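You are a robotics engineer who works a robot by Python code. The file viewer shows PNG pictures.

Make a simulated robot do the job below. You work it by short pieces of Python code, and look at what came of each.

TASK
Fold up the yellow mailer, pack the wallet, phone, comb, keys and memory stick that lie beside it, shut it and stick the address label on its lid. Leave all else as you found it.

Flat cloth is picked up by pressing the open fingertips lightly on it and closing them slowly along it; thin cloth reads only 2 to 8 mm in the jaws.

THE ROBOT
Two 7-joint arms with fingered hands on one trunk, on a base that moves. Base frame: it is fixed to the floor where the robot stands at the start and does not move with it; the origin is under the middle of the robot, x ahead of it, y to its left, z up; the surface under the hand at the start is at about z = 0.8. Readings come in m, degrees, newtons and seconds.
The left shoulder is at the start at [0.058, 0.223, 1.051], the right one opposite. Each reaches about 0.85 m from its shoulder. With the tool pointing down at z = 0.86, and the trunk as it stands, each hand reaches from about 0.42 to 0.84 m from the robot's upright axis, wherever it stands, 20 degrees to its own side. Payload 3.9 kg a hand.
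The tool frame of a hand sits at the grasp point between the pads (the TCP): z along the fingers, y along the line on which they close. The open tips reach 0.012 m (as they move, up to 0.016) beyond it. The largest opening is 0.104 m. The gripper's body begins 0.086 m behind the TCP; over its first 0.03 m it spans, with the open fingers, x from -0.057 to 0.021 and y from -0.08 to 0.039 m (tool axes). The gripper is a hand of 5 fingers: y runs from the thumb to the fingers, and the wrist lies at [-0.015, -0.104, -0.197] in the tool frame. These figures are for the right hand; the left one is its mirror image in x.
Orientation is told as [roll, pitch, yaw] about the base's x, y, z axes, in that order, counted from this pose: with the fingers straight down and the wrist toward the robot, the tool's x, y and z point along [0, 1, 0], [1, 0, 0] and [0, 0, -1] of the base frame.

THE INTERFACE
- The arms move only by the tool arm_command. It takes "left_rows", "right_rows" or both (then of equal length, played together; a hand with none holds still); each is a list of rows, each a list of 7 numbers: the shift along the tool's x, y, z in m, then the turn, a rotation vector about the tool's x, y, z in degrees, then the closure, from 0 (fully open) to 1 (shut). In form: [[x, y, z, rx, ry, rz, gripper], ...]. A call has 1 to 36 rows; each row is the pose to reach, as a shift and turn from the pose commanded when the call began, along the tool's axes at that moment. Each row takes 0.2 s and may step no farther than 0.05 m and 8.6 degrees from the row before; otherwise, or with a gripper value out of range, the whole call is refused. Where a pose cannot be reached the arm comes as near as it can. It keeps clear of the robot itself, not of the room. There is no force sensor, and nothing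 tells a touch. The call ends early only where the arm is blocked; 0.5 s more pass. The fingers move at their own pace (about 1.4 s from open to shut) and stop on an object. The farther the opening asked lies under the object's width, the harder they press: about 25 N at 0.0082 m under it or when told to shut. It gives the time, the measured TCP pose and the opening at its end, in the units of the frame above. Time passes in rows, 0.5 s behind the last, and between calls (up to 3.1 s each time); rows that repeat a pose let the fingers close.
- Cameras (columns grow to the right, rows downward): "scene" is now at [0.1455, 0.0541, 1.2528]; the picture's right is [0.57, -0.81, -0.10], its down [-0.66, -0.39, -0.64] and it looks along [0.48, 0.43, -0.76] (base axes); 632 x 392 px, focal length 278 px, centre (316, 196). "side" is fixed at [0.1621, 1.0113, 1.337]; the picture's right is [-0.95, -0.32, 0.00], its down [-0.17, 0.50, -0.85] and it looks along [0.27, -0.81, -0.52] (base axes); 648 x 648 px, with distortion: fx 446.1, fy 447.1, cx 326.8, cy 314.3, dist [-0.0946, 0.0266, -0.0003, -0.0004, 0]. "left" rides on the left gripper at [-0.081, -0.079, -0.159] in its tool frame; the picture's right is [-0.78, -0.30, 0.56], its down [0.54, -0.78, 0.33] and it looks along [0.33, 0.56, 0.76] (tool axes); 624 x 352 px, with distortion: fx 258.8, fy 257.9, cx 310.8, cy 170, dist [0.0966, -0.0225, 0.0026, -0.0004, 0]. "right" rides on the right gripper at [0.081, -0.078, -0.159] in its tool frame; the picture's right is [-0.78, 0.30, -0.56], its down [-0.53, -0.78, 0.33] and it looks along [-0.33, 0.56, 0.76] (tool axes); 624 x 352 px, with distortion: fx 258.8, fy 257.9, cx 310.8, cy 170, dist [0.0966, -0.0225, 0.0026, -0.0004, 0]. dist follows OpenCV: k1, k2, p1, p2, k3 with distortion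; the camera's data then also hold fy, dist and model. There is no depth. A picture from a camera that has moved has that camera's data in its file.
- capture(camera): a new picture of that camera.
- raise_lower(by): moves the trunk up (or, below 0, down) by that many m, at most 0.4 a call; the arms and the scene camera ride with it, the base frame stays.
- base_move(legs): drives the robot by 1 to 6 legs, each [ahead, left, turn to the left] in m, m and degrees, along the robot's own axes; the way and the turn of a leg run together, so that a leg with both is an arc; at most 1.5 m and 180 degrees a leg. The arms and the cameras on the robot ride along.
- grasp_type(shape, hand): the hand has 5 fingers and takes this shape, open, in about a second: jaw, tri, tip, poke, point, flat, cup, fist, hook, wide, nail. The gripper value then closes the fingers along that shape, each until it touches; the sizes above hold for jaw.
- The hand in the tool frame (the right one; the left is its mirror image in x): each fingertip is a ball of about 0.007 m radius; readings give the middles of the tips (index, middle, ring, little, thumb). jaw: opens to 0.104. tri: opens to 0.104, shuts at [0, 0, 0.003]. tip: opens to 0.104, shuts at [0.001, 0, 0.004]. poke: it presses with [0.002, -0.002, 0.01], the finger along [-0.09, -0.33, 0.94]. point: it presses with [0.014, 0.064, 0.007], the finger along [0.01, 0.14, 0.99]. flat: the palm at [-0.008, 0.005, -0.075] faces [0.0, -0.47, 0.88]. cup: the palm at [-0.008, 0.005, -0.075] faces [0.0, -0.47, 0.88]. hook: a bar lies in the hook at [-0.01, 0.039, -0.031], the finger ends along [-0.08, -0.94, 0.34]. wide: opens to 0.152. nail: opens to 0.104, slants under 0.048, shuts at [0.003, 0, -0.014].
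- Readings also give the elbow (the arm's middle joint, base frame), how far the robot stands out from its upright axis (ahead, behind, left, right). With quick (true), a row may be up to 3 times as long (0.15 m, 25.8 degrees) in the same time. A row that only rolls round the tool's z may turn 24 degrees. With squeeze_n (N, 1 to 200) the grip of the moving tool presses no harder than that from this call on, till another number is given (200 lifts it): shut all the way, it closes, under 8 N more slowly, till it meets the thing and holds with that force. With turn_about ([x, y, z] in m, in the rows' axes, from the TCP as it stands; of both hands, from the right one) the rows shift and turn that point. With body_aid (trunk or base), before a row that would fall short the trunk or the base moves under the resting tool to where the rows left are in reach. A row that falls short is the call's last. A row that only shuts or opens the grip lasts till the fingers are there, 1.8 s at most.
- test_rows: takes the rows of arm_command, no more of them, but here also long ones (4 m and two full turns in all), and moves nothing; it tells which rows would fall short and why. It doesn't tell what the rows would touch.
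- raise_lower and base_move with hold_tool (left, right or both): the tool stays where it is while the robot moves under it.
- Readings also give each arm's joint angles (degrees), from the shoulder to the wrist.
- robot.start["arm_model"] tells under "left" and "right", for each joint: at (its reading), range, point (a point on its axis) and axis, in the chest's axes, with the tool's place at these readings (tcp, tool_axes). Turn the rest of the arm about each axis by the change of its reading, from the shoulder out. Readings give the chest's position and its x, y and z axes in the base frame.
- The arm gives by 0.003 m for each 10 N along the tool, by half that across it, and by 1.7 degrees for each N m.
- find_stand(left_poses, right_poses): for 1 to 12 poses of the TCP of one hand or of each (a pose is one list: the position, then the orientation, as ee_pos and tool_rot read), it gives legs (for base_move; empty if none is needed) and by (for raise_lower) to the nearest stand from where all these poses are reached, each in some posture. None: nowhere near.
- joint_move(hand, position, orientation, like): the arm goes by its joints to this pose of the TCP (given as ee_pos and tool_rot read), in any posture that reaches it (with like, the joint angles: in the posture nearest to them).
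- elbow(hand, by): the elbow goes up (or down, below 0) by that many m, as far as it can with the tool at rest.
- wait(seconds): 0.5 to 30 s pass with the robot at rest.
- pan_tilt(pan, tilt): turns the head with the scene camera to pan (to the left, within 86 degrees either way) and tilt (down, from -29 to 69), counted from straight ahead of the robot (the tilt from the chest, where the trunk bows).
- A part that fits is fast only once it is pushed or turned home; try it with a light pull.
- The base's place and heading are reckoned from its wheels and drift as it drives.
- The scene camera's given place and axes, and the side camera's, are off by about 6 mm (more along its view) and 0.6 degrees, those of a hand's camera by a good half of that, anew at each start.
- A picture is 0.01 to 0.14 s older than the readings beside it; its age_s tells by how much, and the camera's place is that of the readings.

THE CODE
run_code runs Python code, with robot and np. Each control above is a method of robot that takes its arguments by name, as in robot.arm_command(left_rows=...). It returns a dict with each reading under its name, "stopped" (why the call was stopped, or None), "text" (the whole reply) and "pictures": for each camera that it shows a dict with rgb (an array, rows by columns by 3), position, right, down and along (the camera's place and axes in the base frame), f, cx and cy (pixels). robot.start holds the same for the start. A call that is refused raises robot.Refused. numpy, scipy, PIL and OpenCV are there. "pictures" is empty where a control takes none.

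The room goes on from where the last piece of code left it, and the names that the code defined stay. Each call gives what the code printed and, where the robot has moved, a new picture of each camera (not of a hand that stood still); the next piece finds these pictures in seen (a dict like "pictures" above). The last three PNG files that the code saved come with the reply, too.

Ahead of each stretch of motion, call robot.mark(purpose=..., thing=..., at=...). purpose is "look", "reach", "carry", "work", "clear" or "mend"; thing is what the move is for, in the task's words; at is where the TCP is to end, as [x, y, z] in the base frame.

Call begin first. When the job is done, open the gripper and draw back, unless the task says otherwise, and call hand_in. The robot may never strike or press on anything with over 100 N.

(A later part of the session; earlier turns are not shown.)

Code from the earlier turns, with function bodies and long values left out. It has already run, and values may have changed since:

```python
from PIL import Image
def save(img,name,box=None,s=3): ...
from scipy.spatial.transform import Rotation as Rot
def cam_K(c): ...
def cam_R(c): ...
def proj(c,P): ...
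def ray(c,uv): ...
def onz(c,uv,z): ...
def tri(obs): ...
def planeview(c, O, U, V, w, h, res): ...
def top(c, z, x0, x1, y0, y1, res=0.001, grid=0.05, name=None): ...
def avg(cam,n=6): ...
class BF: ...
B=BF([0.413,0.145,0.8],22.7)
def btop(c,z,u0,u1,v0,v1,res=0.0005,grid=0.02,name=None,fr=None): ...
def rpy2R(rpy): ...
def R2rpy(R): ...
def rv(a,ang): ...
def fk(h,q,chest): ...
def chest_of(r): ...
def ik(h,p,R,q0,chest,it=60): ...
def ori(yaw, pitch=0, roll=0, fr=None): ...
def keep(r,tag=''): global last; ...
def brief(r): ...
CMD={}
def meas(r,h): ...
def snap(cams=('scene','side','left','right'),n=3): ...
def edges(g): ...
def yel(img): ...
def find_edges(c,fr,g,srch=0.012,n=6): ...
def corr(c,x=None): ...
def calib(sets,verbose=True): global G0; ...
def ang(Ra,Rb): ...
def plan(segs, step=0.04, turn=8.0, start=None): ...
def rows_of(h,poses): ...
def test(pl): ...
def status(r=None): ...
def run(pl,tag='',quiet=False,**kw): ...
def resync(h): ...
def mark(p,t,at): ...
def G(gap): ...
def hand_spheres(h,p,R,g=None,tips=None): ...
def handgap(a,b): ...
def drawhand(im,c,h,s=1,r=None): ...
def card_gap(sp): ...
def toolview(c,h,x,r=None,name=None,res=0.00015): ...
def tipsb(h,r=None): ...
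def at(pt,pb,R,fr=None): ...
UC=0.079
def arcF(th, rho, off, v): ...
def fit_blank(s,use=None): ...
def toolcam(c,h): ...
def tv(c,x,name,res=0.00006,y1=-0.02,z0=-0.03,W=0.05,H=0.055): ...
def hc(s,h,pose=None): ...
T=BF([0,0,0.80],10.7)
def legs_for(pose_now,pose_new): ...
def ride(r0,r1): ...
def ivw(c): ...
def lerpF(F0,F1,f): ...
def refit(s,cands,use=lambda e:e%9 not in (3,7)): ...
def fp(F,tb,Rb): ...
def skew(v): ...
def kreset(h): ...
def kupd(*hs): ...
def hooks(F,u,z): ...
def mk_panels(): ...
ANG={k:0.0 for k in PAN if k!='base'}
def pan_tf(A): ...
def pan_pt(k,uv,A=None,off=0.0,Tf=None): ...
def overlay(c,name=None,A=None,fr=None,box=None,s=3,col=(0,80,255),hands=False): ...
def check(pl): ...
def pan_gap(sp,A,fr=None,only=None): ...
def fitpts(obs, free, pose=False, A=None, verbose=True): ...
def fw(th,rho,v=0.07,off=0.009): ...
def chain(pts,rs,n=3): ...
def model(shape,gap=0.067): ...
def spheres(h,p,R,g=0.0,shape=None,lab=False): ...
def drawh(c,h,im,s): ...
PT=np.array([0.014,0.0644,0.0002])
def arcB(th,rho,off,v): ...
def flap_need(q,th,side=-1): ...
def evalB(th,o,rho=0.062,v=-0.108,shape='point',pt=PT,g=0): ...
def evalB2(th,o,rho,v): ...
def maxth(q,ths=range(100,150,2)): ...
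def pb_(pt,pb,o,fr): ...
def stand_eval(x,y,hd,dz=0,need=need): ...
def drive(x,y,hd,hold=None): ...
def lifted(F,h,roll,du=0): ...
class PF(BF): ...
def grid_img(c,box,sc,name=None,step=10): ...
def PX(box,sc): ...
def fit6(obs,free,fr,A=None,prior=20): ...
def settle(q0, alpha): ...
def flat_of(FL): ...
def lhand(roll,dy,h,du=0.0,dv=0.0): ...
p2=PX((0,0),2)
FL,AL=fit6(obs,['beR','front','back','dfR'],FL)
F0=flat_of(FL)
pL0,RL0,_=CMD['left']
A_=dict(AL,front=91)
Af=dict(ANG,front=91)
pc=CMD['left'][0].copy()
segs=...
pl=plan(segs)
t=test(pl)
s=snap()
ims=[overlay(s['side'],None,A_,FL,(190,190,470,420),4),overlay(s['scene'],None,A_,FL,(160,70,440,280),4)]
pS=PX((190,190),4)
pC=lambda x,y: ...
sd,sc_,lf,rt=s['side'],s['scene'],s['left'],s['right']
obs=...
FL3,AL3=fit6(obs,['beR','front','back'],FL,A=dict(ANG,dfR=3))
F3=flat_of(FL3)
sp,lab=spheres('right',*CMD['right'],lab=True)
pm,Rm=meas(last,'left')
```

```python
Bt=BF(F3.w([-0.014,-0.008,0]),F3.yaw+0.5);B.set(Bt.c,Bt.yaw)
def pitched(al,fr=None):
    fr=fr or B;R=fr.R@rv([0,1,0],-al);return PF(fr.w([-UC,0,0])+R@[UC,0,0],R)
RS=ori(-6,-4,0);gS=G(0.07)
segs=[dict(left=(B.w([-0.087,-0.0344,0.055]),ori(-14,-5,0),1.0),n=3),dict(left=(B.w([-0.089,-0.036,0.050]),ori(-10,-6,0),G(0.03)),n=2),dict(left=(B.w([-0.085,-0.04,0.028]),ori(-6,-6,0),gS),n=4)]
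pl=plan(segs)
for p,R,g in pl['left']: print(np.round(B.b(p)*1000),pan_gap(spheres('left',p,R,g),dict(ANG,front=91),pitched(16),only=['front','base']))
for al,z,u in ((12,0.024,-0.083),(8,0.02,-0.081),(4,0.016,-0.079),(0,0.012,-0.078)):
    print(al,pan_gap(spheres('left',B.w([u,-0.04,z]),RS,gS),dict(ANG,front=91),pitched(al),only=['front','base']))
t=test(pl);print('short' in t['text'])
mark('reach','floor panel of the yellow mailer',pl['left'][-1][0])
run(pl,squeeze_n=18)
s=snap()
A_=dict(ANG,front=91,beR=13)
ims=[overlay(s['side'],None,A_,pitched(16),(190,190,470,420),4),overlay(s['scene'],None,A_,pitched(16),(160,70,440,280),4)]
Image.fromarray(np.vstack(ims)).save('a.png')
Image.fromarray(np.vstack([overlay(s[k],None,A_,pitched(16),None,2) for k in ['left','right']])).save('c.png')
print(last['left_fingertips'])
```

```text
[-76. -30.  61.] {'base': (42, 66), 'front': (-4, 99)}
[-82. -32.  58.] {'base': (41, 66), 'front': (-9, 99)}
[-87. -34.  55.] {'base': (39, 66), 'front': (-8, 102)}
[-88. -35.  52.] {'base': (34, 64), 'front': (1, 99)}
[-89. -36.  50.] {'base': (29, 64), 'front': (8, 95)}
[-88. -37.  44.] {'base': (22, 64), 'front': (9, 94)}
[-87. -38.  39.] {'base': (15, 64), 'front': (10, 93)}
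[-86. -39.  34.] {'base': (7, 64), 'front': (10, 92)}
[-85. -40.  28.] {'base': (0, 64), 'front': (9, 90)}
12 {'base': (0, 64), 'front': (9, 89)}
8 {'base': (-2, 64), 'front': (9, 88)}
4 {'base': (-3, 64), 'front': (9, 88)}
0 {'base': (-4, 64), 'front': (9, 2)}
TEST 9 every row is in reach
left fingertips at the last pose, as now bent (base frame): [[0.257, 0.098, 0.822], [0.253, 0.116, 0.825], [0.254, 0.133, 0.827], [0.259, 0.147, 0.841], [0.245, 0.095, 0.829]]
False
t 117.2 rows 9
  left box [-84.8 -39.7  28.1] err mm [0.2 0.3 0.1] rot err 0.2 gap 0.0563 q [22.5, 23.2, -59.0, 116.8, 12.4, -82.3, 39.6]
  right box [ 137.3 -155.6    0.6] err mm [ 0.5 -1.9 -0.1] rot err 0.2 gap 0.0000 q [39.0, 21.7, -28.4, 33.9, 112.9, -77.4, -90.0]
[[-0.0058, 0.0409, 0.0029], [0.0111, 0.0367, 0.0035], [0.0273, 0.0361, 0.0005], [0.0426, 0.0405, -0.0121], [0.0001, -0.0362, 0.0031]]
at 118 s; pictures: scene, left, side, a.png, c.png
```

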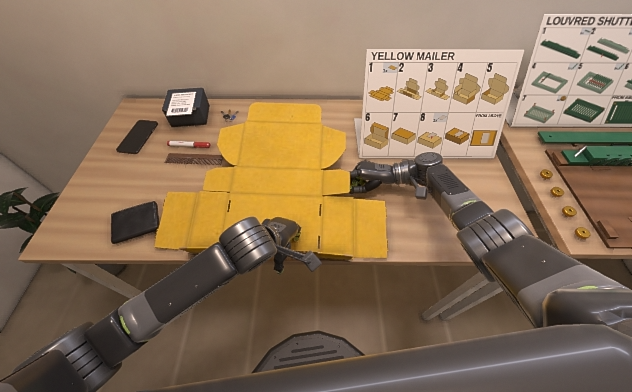

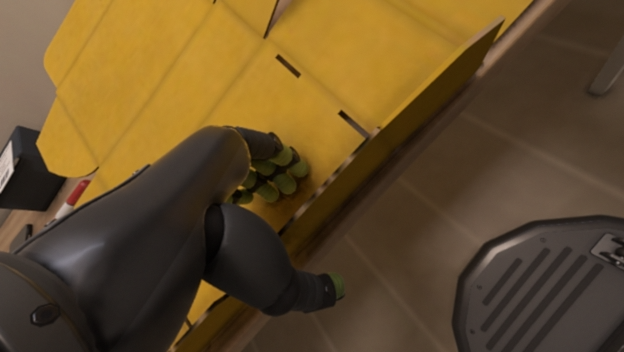

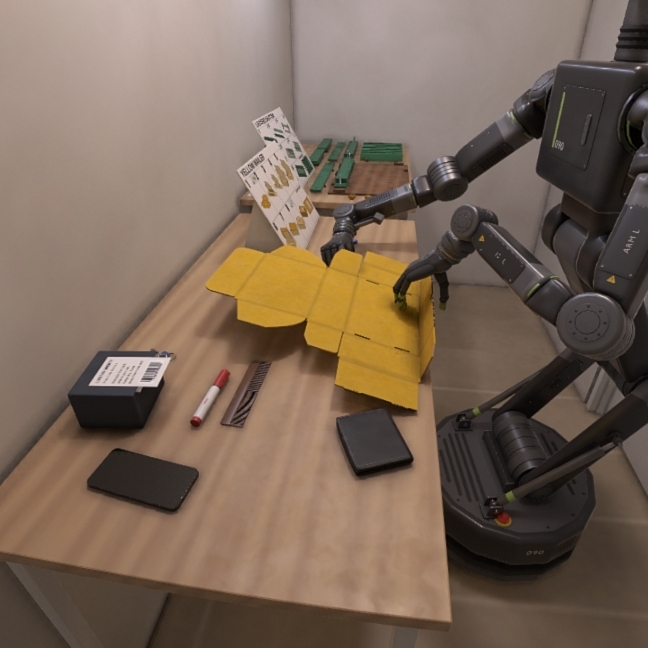

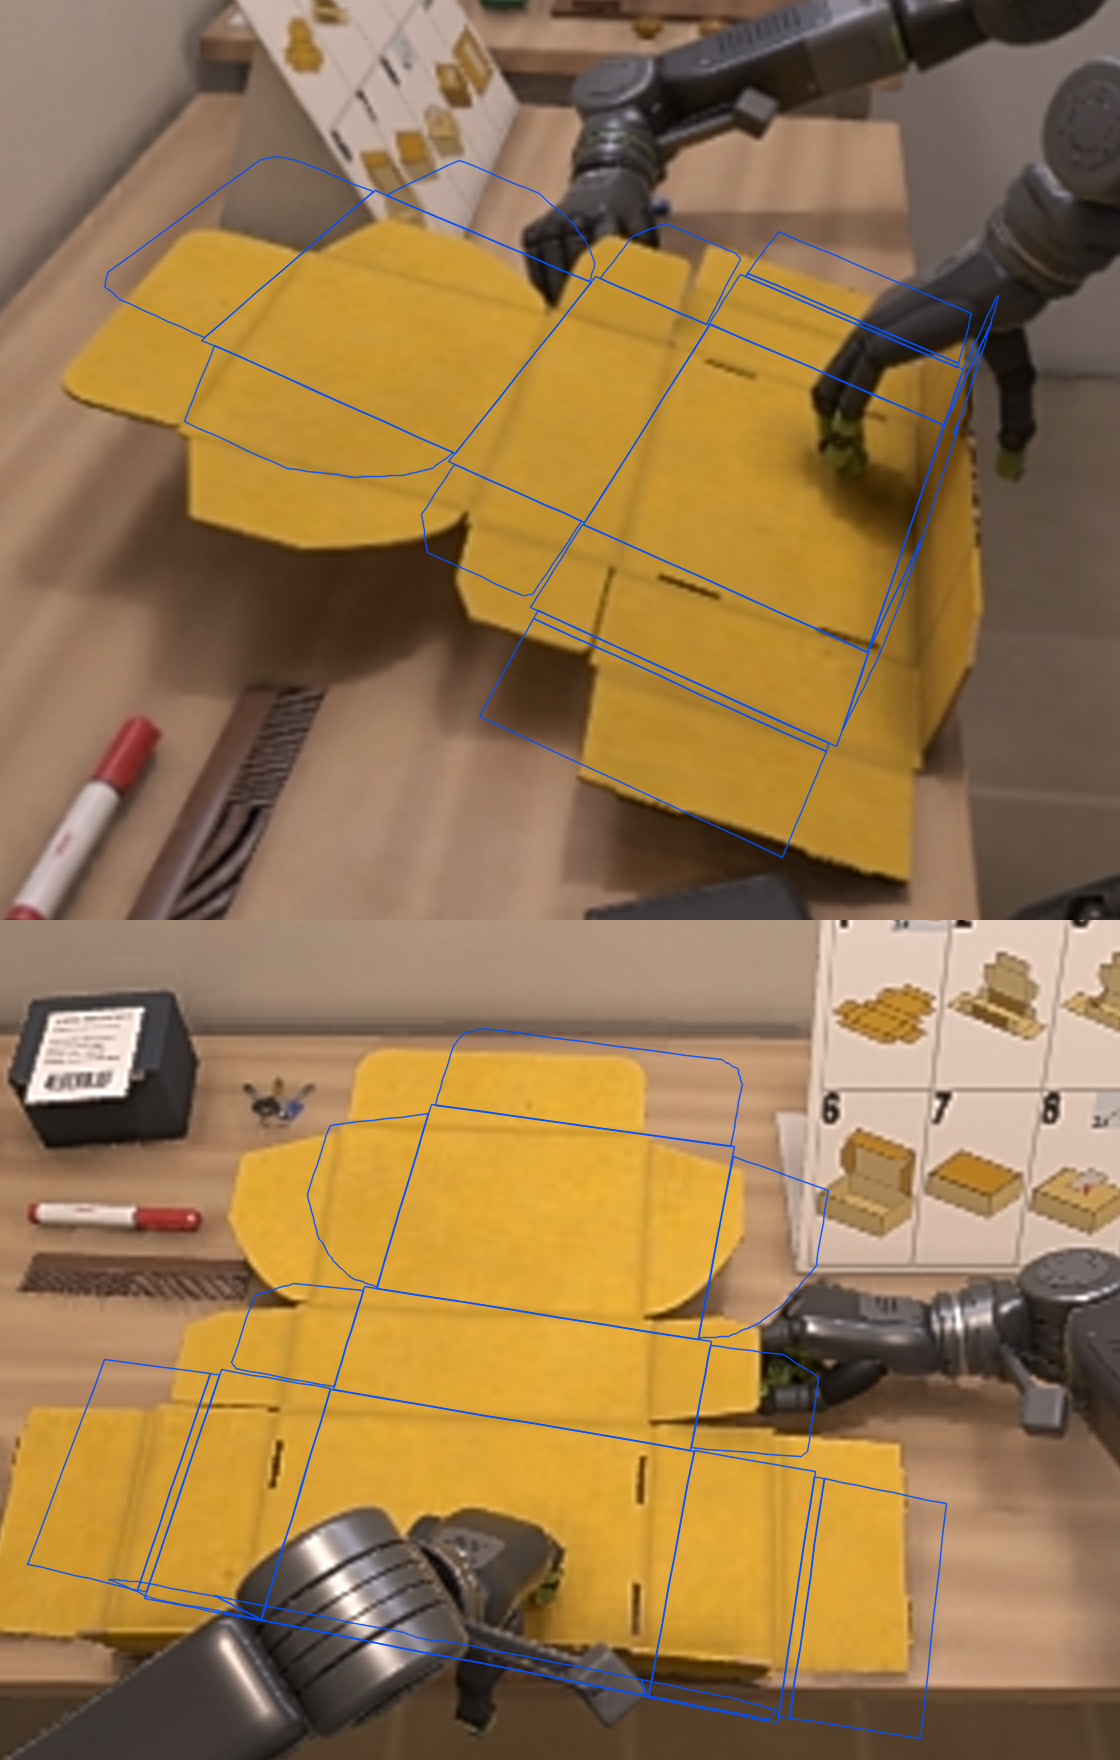

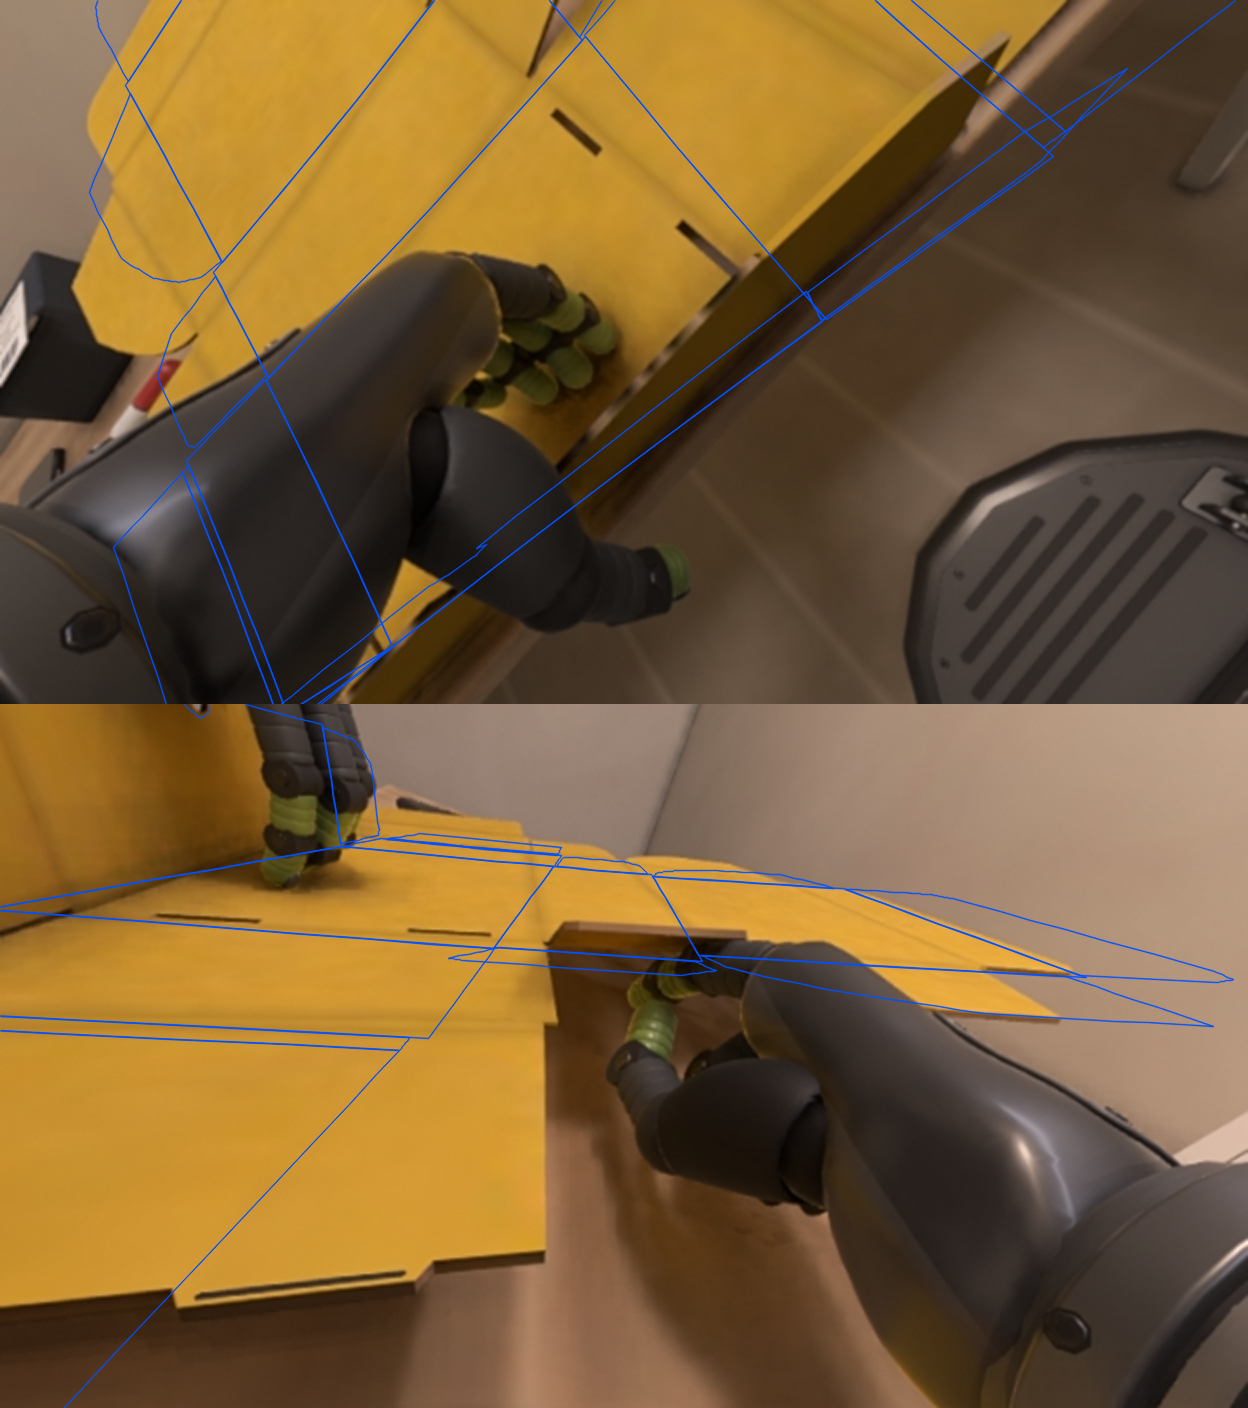

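```python
pS=PX((190,190),4);pC=lambda x,y:PX((160,70),4)(x,y-920)
sd,sc_,lf,rt=s['side'],s['scene'],s['left'],s['right']
obs=[(sd,'inL',(72.7,286),pS(578,773)),(sd,'inL',(-72.7,286),pS(908,881)),(sd,'dfL',(280,183),pS(189,516)),(sd,'beL',(137,197),pS(469,619)),(sd,'inR',(72.7,-286),pS(711,244)),(sd,'dfR',(280,-183),pS(386,221)),(sd,'beR',(137,-197),pS(608,235)),(sd,'beR',(84,-196),pS(691,263)),
(sc_,'inR',(72.7,-286),pC(900,1444)),(sc_,'inR',(-72.7,-286),pC(907,1671)),(sc_,'inL',(72.7,286),pC(28,1408)),(sc_,'dfL',(280,183),pC(242,1152)),(sc_,'dfR',(280,-183),pC(742,1166)),(lf,'feR',(-137,-197),p2(1008,36)),(rt,'inR',(72.7,-286),p2(546,1255-704)),(rt,'dfR',(280,-183),p2(1059,1019-704))]
FL4,AL4=fit6(obs,['beR','front','back'],PF(FL.c,rv([0,0,1],9)@FL.R),A=dict(ANG,dfR=3))
F4=flat_of(FL4);print(T.b(F4.c),F4.yaw, np.round(Rot.from_matrix(F4.R.T@FL4.R).as_euler('xyz',degrees=True),1))
Image.fromarray(np.vstack([overlay(s[k],None,AL4,FL4,None,2) for k in ['left','right']])).save('c.png')
sp,lab=spheres('right',*CMD['right'],lab=True);print(pan_gap(sp,AL4,FL4))
print('finger',np.round(FL4.b(CMD['right'][0]+CMD['right'][1]@PT)*1000,1),np.round(F4.b(sp[[83,88,93],:3])*1000,1))
pm,Rm=meas(last,'left');print('left tips',np.round(FL4.b(np.array(last['left_fingertips'])@Rm.T+pm)*1000,1),F4.b(pm))
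print(T.b(FL4.w([[-0.079,-0.045,0],[-0.0727,0.286,0],[0.0727,0.286,0],[-0.0727,-0.286,0],[0.34,-0.11,0]]))*1000)
print(pan_gap(spheres('left',*CMD['left']),AL4,FL4,only=['front','base']))
btop(corr(s['side']),0.0,0.24,0.64,0.2,0.62,0.0005,0.02,'a.png',fr=T);
```

```text
T [348.8445  99.2193  23.363 ] rpy [  0.3 -15.7   8.7] {'beR': 18.5, 'front': 86.3, 'back': -3.7} res 2.5 0.88
[0.3518 0.0992 0.    ] 8.802345872877304 [  0.3 -15.7  -0.1]
{'base': (39, 93), 'front': (190, 103), 'back': (14, 93), 'lid': (39, 93), 'tuck': (156, 74), 'feL': (322, 93), 'beL': (254, 93), 'dfL': (248, 93), 'sideL': (259, 93), 'stripL': (337, 93), 'inL': (344, 93), 'feR': (175, 101), 'beR': (-4, 85), 'dfR': (32, 91), 'sideR': (22, 102), 'stripR': (25, 101), 'inR': (23, 99)}
finger [ 119.8 -139.8  -15.7] [[ 128.1 -213.2   81.3]
 [ 124.2 -172.6   64.7]
 [ 116.7 -140.1   40.2]]
left tips [[ -46.5  -60.5   10.8]
 [ -46.1  -43.1   10.4]
 [ -41.4  -27.3   12.2]
 [ -29.   -14.1   21.1]
 [-114.   -34.3   37.8]] [-0.0879 -0.0442  0.0281]
[[ 271.3338   56.8562    1.8349]
 [ 288.3569  387.4632    4.9785]
 [ 428.2732  382.6563   44.2402]
 [ 269.4158 -184.2176    2.4858]
 [ 672.379   -21.9598  114.6924]]
{'base': (-1, 64), 'front': (7, 90)}
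at 118 s; pictures: c.png, a.png
```

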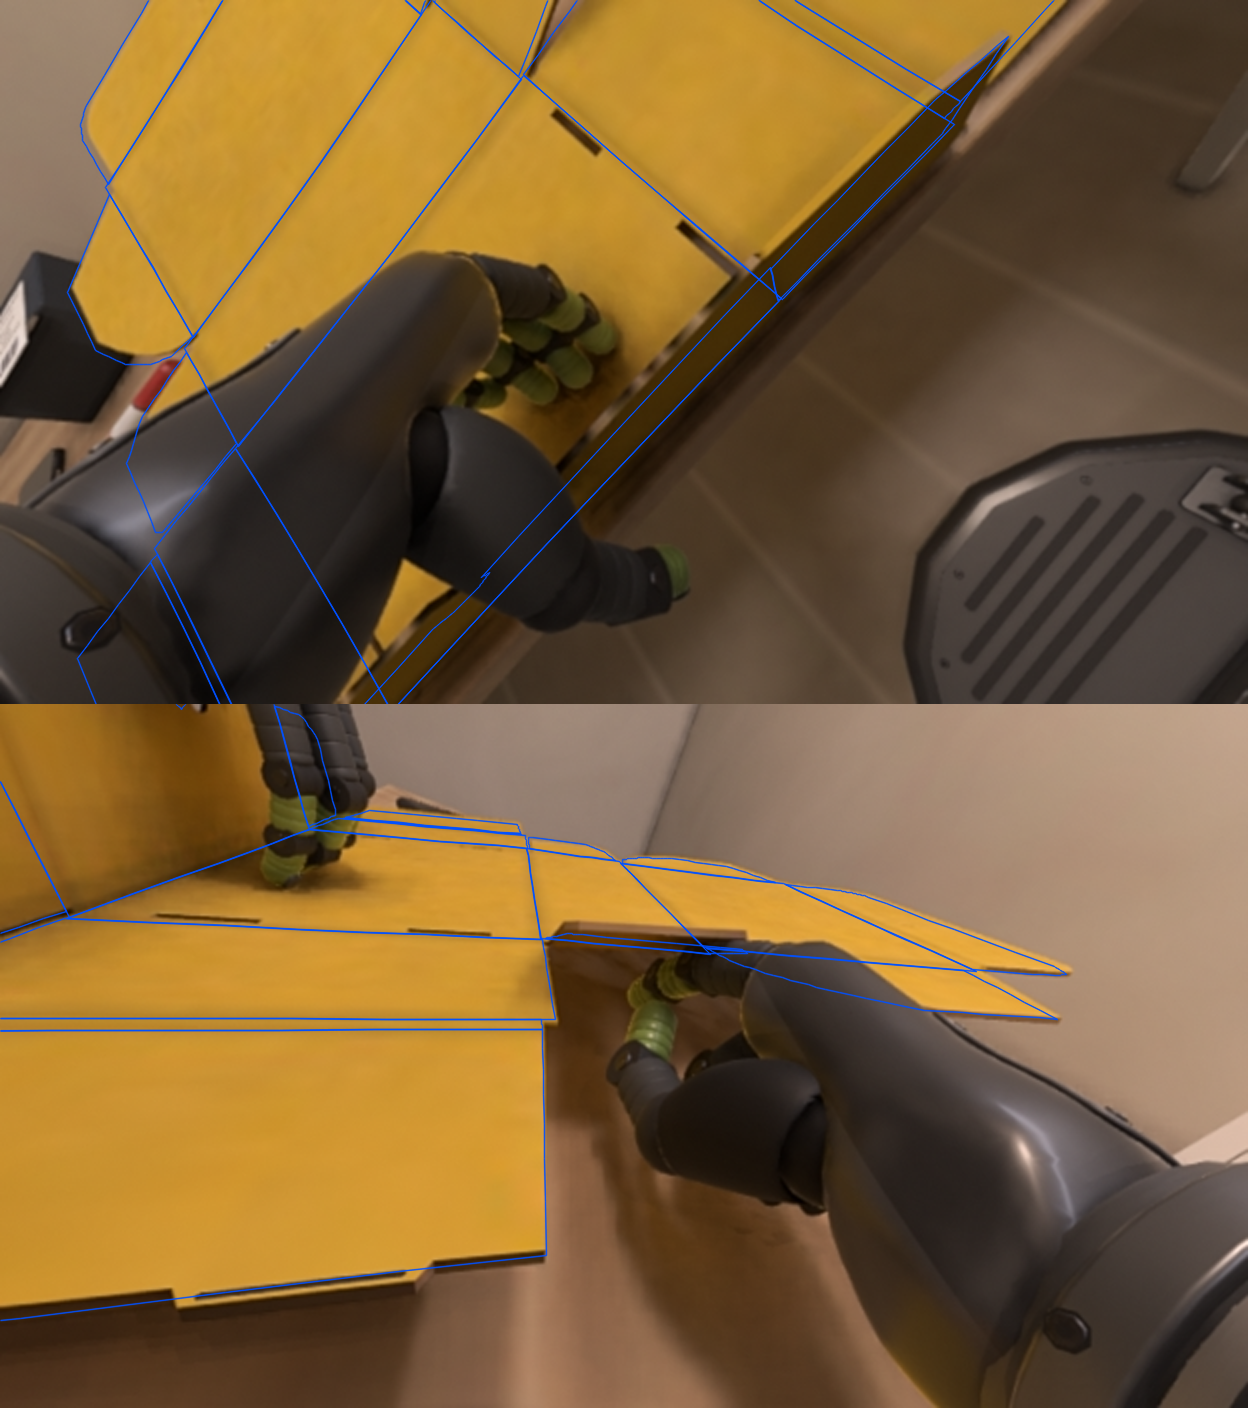

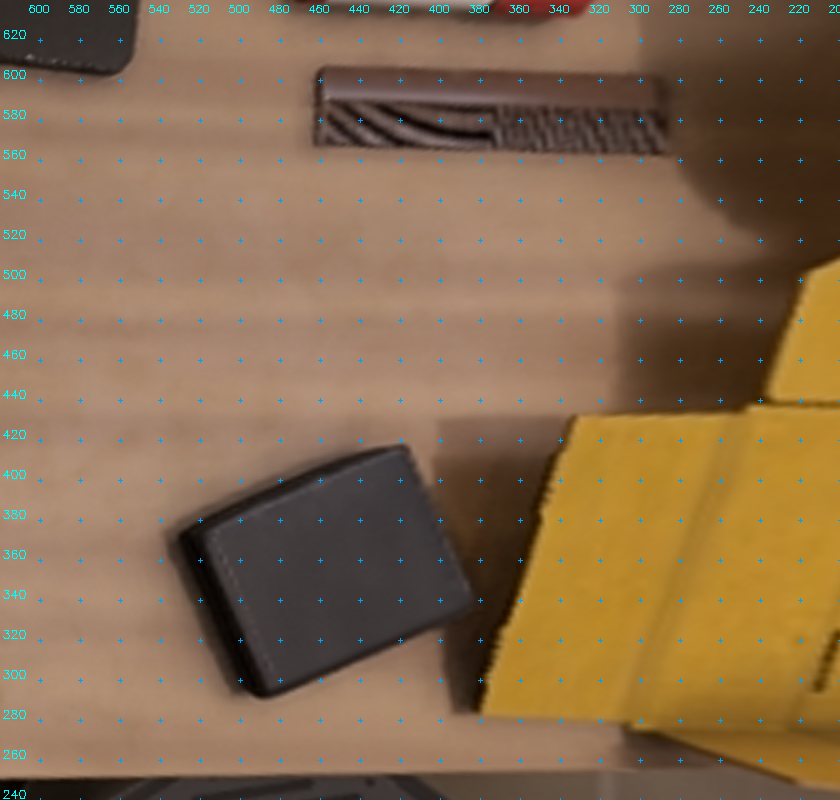

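```python
B.set(F0.c,F0.yaw)
pA,RA,_=CMD['left']
pB=B.w([-0.0875,-0.044,0.029]);RB=ori(-16,-6,0)
pl=plan([dict(left=(pA+[0,0,0.001],RA,1.0),n=5),dict(left=(pB,RB,1.0),n=4)])
t=test(pl);print('short' in t['text'])
mark('mend','yellow mailer',pB)
run(pl,squeeze_n=18)
s=snap()
A_=dict(ANG,front=95,beR=13)
ims=[overlay(s['side'],None,A_,pitched(16),(190,190,470,420),4),overlay(s['scene'],None,A_,pitched(16),(160,70,440,280),4)]
Image.fromarray(np.vstack(ims)).save('a.png')
Image.fromarray(np.vstack([overlay(s[k],None,A_,pitched(16),None,2) for k in ['left','right']])).save('c.png')
print(last['left_fingertips'])
```

```text
TEST 9 every row is in reach
left fingertips at the last pose, as now bent (base frame): [[0.284, 0.071, 0.822], [0.281, 0.088, 0.821], [0.285, 0.104, 0.825], [0.294, 0.117, 0.838], [0.197, 0.099, 0.831]]
False
t 121.6 rows 9
  left box [-87.5 -42.5  29. ] err mm [0.  1.5 0. ] rot err 0.5 gap 0.0100 q [23.5, 23.3, -61.5, 117.3, 14.8, -80.1, 34.4]
  right box [ 140.7 -147.2    0.5] err mm [ 0.5 -1.9 -0.2] rot err 0.1 gap 0.0963 q [38.9, 21.7, -28.4, 33.9, 113.0, -77.4, -90.1]
[[-0.0059, 0.0133, 0.0035], [0.0106, 0.0099, 0.0005], [0.027, 0.0086, 0.0], [0.0415, 0.01, -0.0127], [-0.0028, -0.0034, 0.0004]]
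at 122 s; pictures: scene, left, side, a.png, c.png
```

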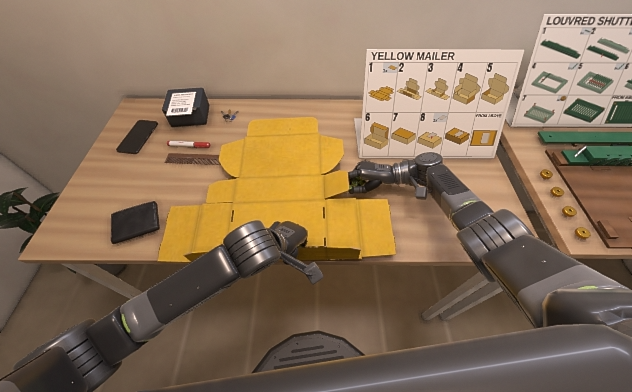

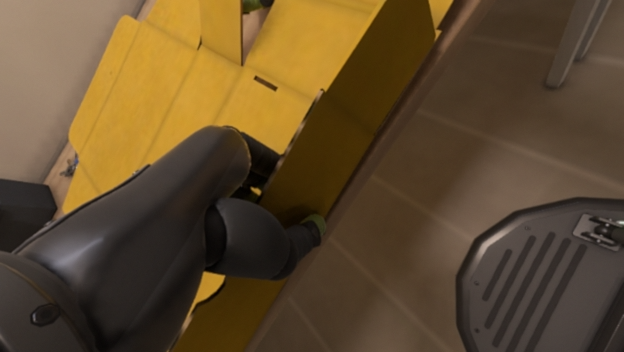

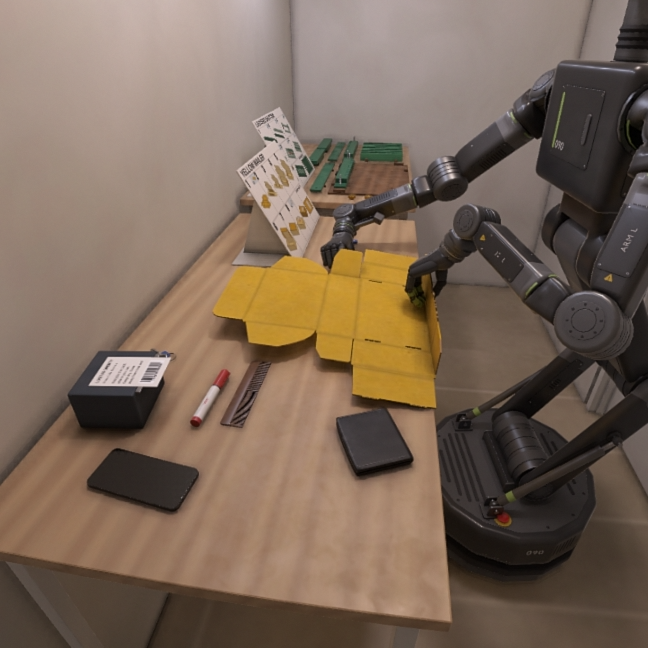

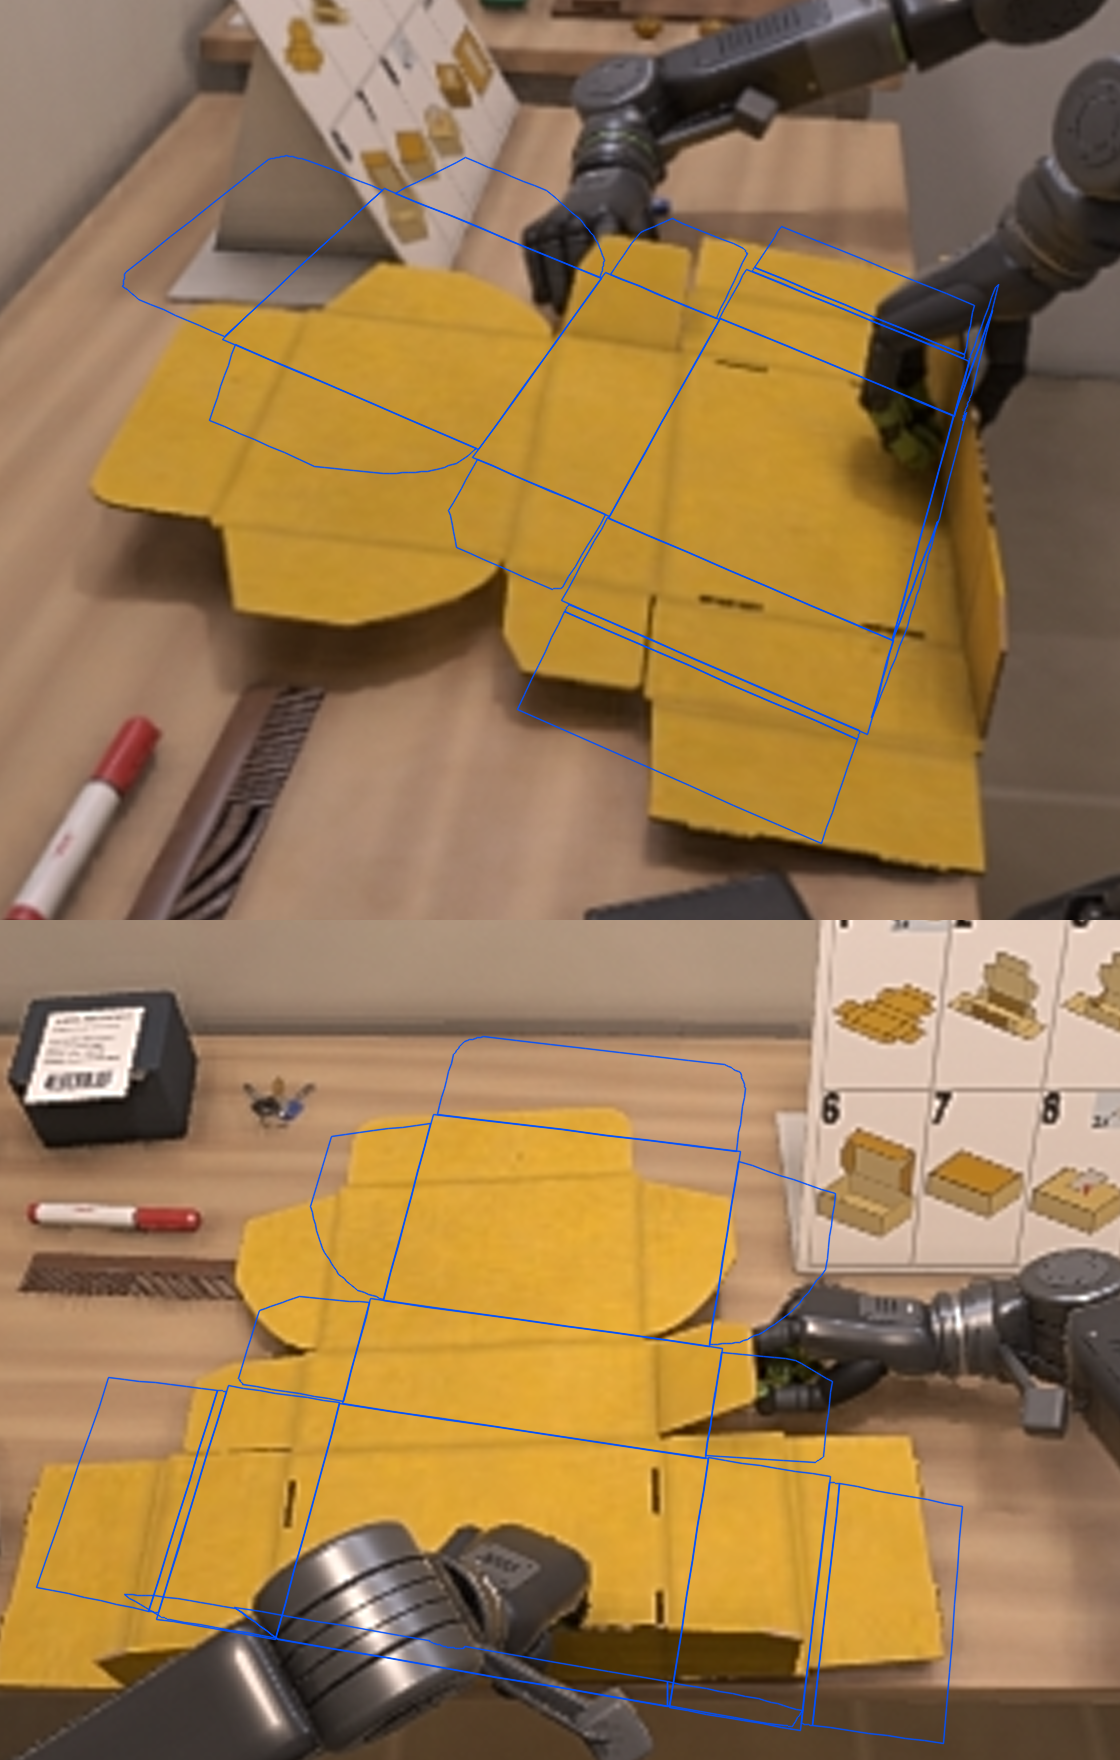

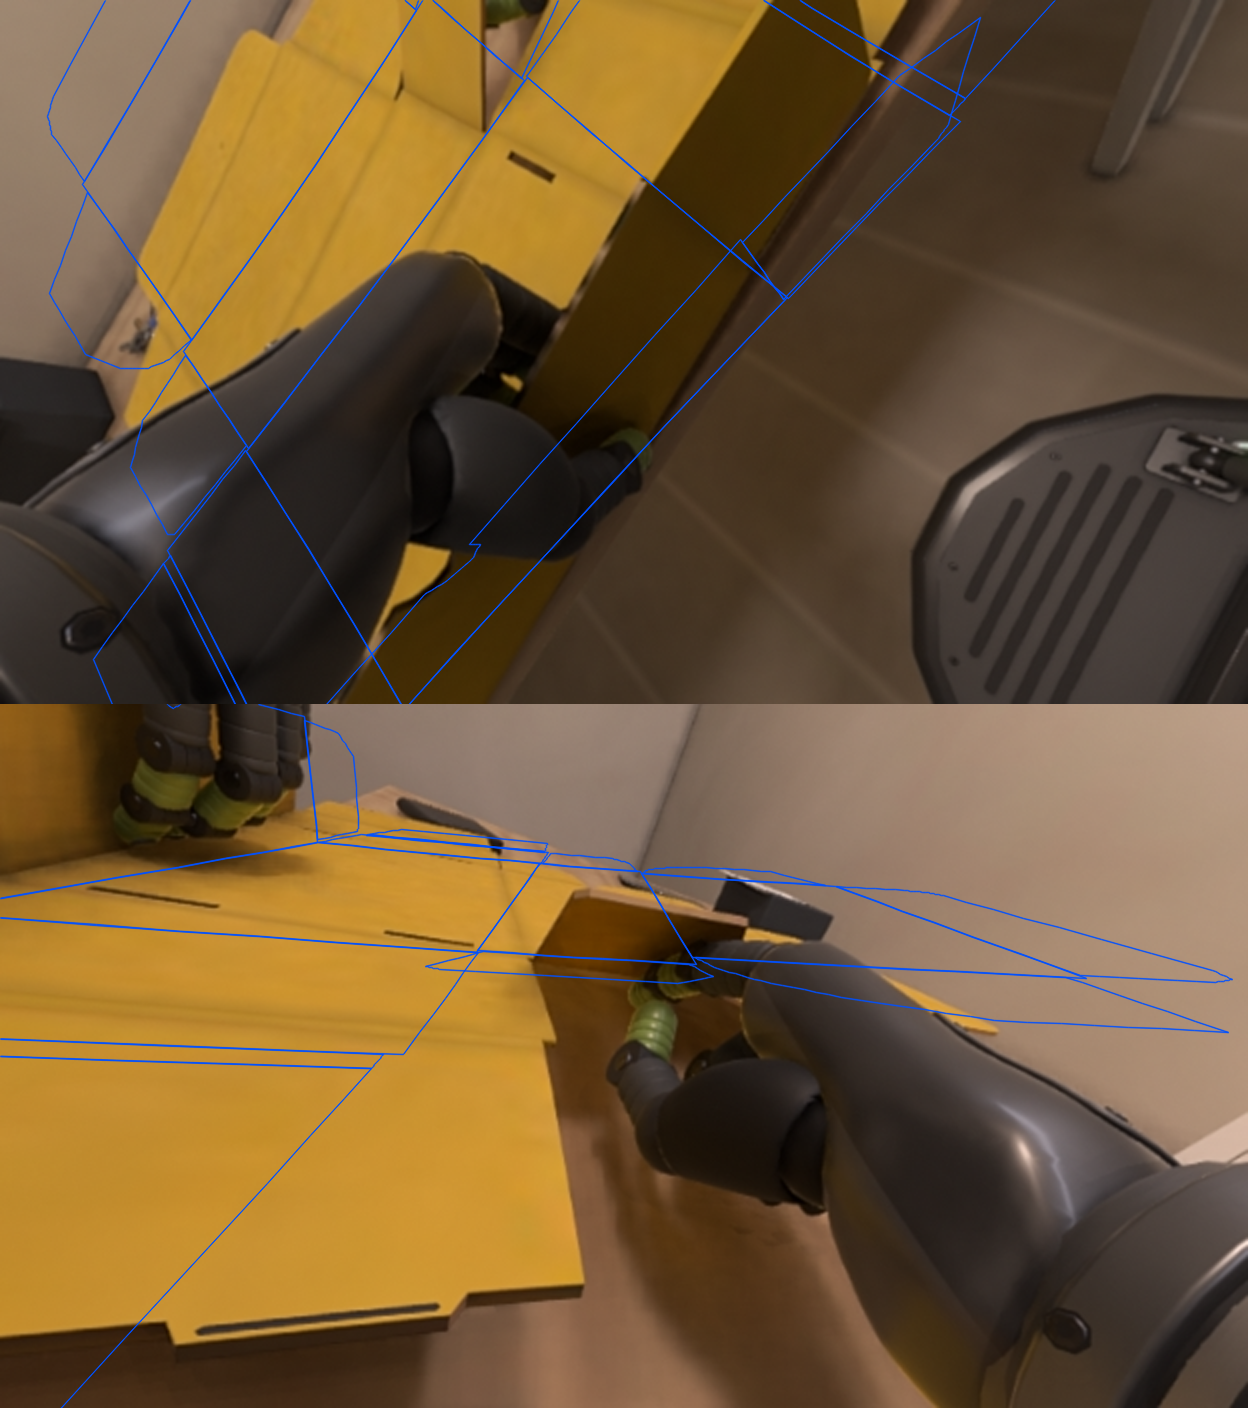

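```python
pS=PX((190,190),4);pC=lambda x,y:PX((160,70),4)(x,y-920)
sd,sc_,lf,rt=s['side'],s['scene'],s['left'],s['right']
obs=[(sd,'inL',(72.7,286),pS(649,816)),(sd,'inL',(-72.7,286),pS(985,869)),(sd,'dfL',(280,183),pS(234,608)),(sd,'beL',(137,197),pS(522,671)),(sd,'inR',(72.7,-286),pS(704,237)),(sd,'dfR',(280,-183),pS(380,264)),(sd,'beR',(137,-197),pS(606,235)),(sd,'beR',(84,-196),pS(689,246)),(sd,'feL',(-137,197),pS(1004,655)),
(sc_,'inR',(72.7,-286),pC(910,1438)),(sc_,'inR',(-72.7,-286),pC(944,1658)),(sc_,'inL',(72.7,286),pC(45,1466)),(sc_,'dfL',(280,183),pC(245,1221)),(sc_,'dfR',(280,-183),pC(731,1199)),(sc_,'feR',(-137,-197),pC(802,1638)),(rt,'inR',(72.7,-286),p2(584,1290-704)),(rt,'dfR',(280,-183),p2(996,1030-704)),(rt,'beR',(84,-196),p2(577,893-704)),(lf,'front',(-156,-122.5),p2(644,178))]
FL5,AL5=fit6(obs,['beR','front','back'],PF(FL4.c,FL4.R),A=dict(ANG,dfR=3,beR=40))
F5=flat_of(FL5);print(T.b(F5.c),F5.yaw, np.round(Rot.from_matrix(F5.R.T@FL5.R).as_euler('xyz',degrees=True),1))
Image.fromarray(np.vstack([overlay(s[k],None,AL5,FL5,None,2) for k in ['left','right']])).save('c.png')
sp,lab=spheres('right',*CMD['right'],lab=True);print(pan_gap(sp,AL5,FL5))
print('finger',np.round(FL5.b(CMD['right'][0]+CMD['right'][1]@PT)*1000,1),np.round(F5.b(sp[[83,88,93],:3])*1000,1))
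pm,Rm=meas(last,'left');print('left tips',np.round(FL5.b(np.array(last['left_fingertips'])@Rm.T+pm)*1000,1),F5.b(pm))
print(T.b(FL5.w([[-0.079,-0.045,0],[-0.0727,0.286,0],[0.0727,0.286,0],[-0.0727,-0.286,0],[0.34,-0.11,0]]))*1000)
print(pan_gap(spheres('left',*CMD['left']),AL5,FL5,only=['front','base']))
piv=F5.w([-UC,-0.04,0.003]);pL,RL,_=CMD['left']
for a in (15,25,35,45):
    Q=rv(F5.R[:,1],-a);t=robot.test_rows(left_rows=rows_of('left',[(piv+Q@(pL-piv),Q@RL,1.0)]));print(a,t['text'].split('\n')[0][:200])
print([(j['range']) for j in robot.start['arm_model']['left']['joints']] if 'joints' in robot.start['arm_model']['left'] else robot.start['arm_model']['left'].keys())
```

```text
T [332.7041  87.8173  19.5903] rpy [-2.7 -6.9 12.9] {'beR': 33.3, 'front': 92.9, 'back': -0.4} res 16.0 2.73
[0.3333 0.0874 0.    ] 12.596540128156946 [-2.7 -6.9  0.3]
{'base': (42, 93), 'front': (192, 103), 'back': (7, 93), 'lid': (30, 93), 'tuck': (151, 75), 'feL': (324, 93), 'beL': (251, 93), 'dfL': (244, 93), 'sideL': (258, 93), 'stripL': (336, 93), 'inL': (342, 93), 'feR': (173, 39), 'beR': (0, 88), 'dfR': (26, 92), 'sideR': (20, 102), 'stripR': (23, 101), 'inR': (21, 99)}
finger [ 127.3 -137.4   -1.3] [[ 132.6 -210.    81.3]
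 [ 131.4 -169.3   64.7]
 [ 126.  -136.3   40.2]]
left tips [[-73.8 -53.2  11. ]
 [-68.5 -37.3  14.5]
 [-62.  -22.2  15.2]
 [-51.5 -11.2  27.1]
 [-86.2 -43.2  17.8]] [-0.0839 -0.0414  0.029 ]
[[ 255.818    39.8498   12.2669]
 [ 251.1259  370.5417   -2.6179]
 [ 395.3733  376.1412   14.7738]
 [ 270.035  -200.5065   24.4068]
 [ 673.6455   -8.9058   65.4556]]
{'base': (3, 66), 'front': (-7, 54)}
15 every row is in reach
25 every row is in reach
35 every row is in reach
45 every row is in reach
dict_keys(['at', 'range', 'point', 'axis', 'slides', 'tcp', 'tool_axes'])
at 122 s; pictures: scene, side, c.png
```

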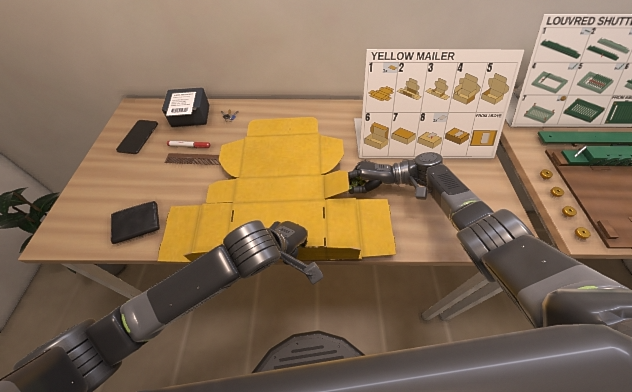

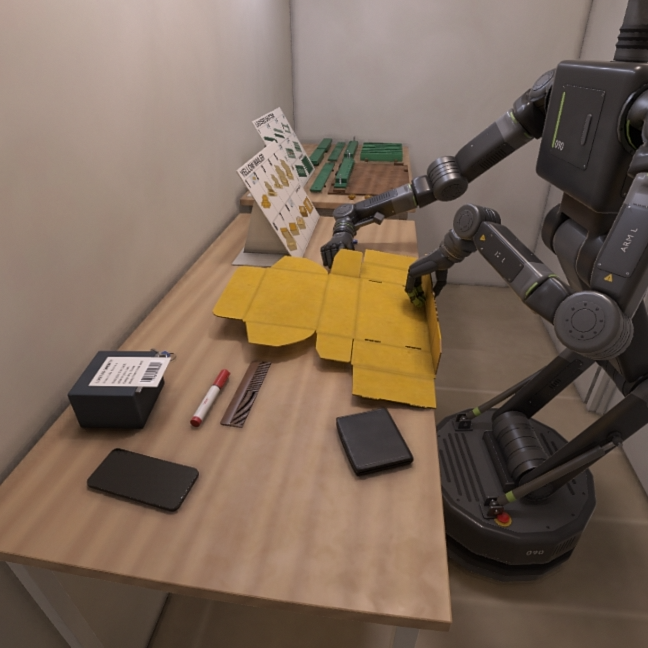

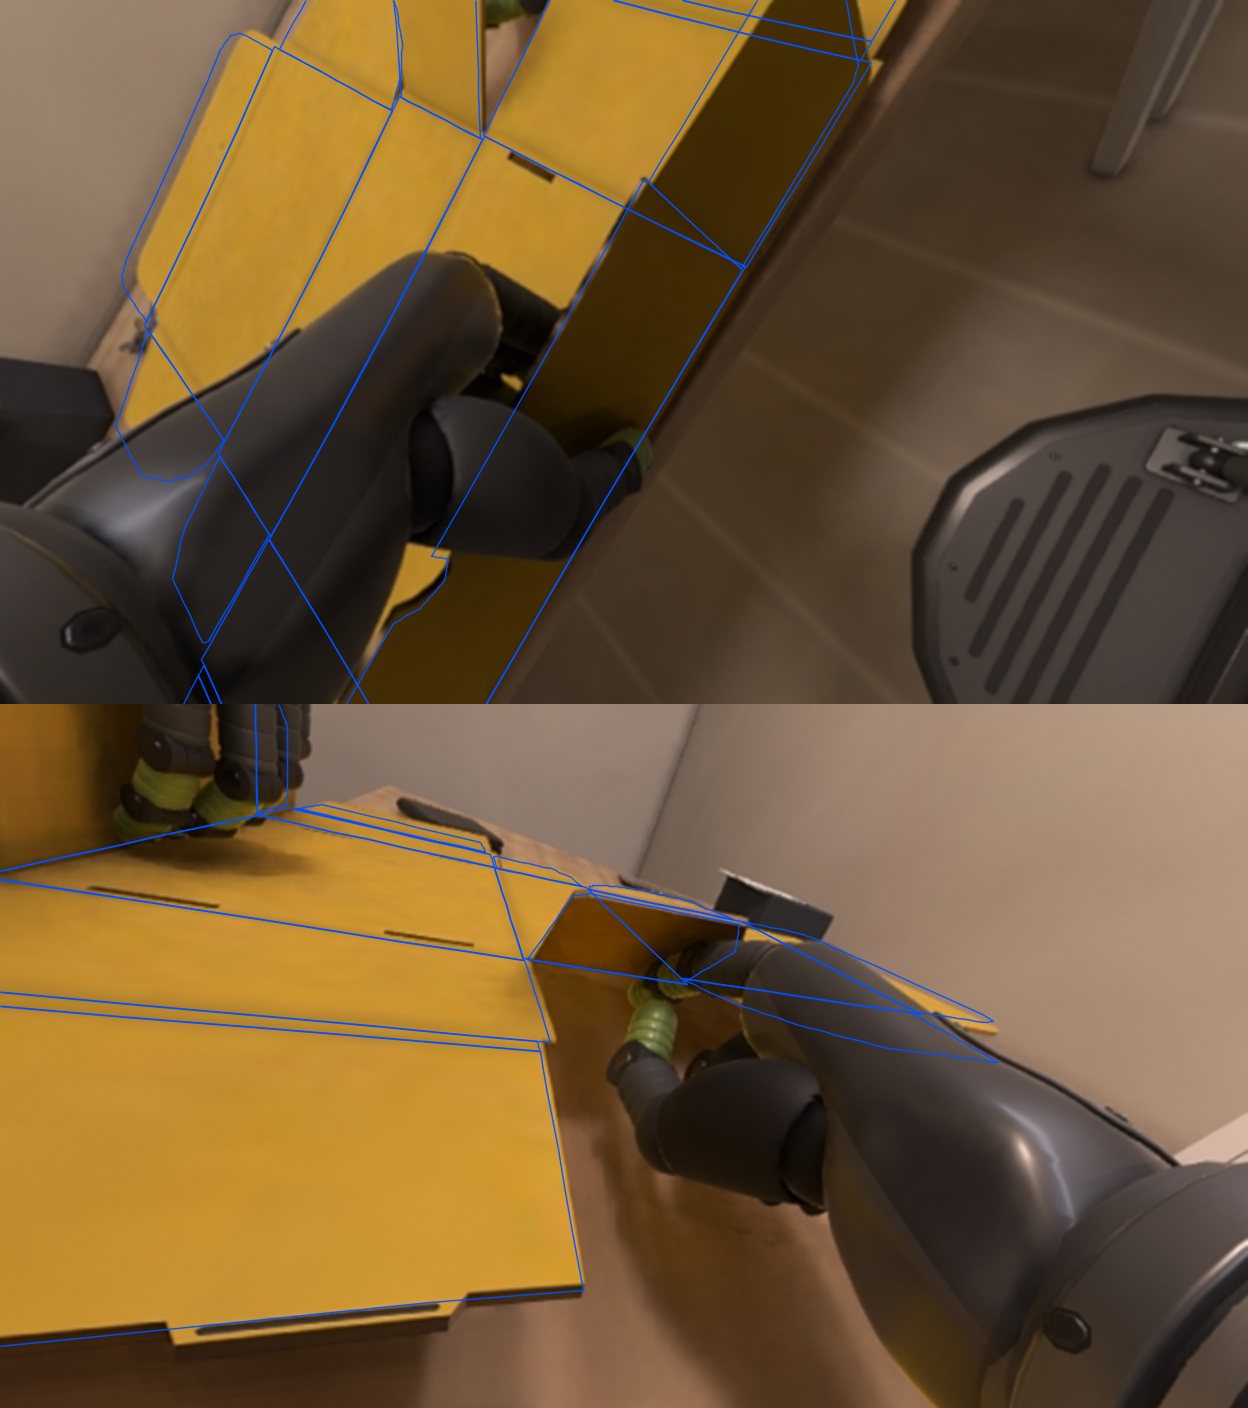

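```python
Q=rv(F5.R[:,1],-27)@rv(F5.R[:,0],1.5);piv=FL5.w([-UC,-0.043,0.0]);d=F5.R@[0.012,-0.003,-0.010]
pl=plan([dict(left=(piv+d+Q@(pL-piv),Q@RL,1.0),n=6)])
t=test(pl);print('short' in t['text']);check(pl)
print((spheres('left',*pl['left'][-1])[:,2]-spheres('left',*pl['left'][-1])[:,3]).min())
mark('mend','yellow mailer',pl['left'][-1][0])
run(pl,squeeze_n=22)
s=snap()
F6=BF(F5.w([0.012,-0.003,0]),F5.yaw)
A_=dict(ANG,front=100,beR=21)
ims=[overlay(s['side'],None,A_,pitched(20,F6),(190,170,470,420),4),overlay(s['scene'],None,A_,pitched(20,F6),(140,70,420,280),4)]
Image.fromarray(np.vstack(ims)).save('a.png')
Image.fromarray(np.vstack([overlay(s[k],None,A_,pitched(20,F6),None,2) for k in ['left','right']])).save('c.png')
print(last['left_fingertips'])
```

```text
TEST 6 every row is in reach
left fingertips at the last pose, as now bent (base frame): [[0.256, 0.078, 0.814], [0.255, 0.094, 0.82], [0.257, 0.109, 0.824], [0.258, 0.121, 0.84], [0.24, 0.084, 0.814]]
False
min hand gap 0.179 at row 0
0.8025557733883941
t 123.3 rows 6
  left box [-84.2 -47.   17. ] err mm [-2.2 -0.6  2.2] rot err 0.4 gap 0.0067 q [12.1, 26.8, -69.8, 118.4, -26.5, -63.4, 44.7]
  right box [ 139.9 -147.2    1.3] err mm [-0.3 -1.9  0.6] rot err 0.2 gap 0.0001 q [38.9, 21.8, -28.4, 34.1, 113.0, -77.4, -89.8]
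[[-0.0056, 0.013, 0.0042], [0.0109, 0.0072, 0.0011], [0.0271, 0.0068, -0.0006], [0.0424, 0.0088, -0.0124], [-0.0027, -0.0011, -0.0007]]
at 123 s; pictures: scene, right, left, side, a.png, c.png
```

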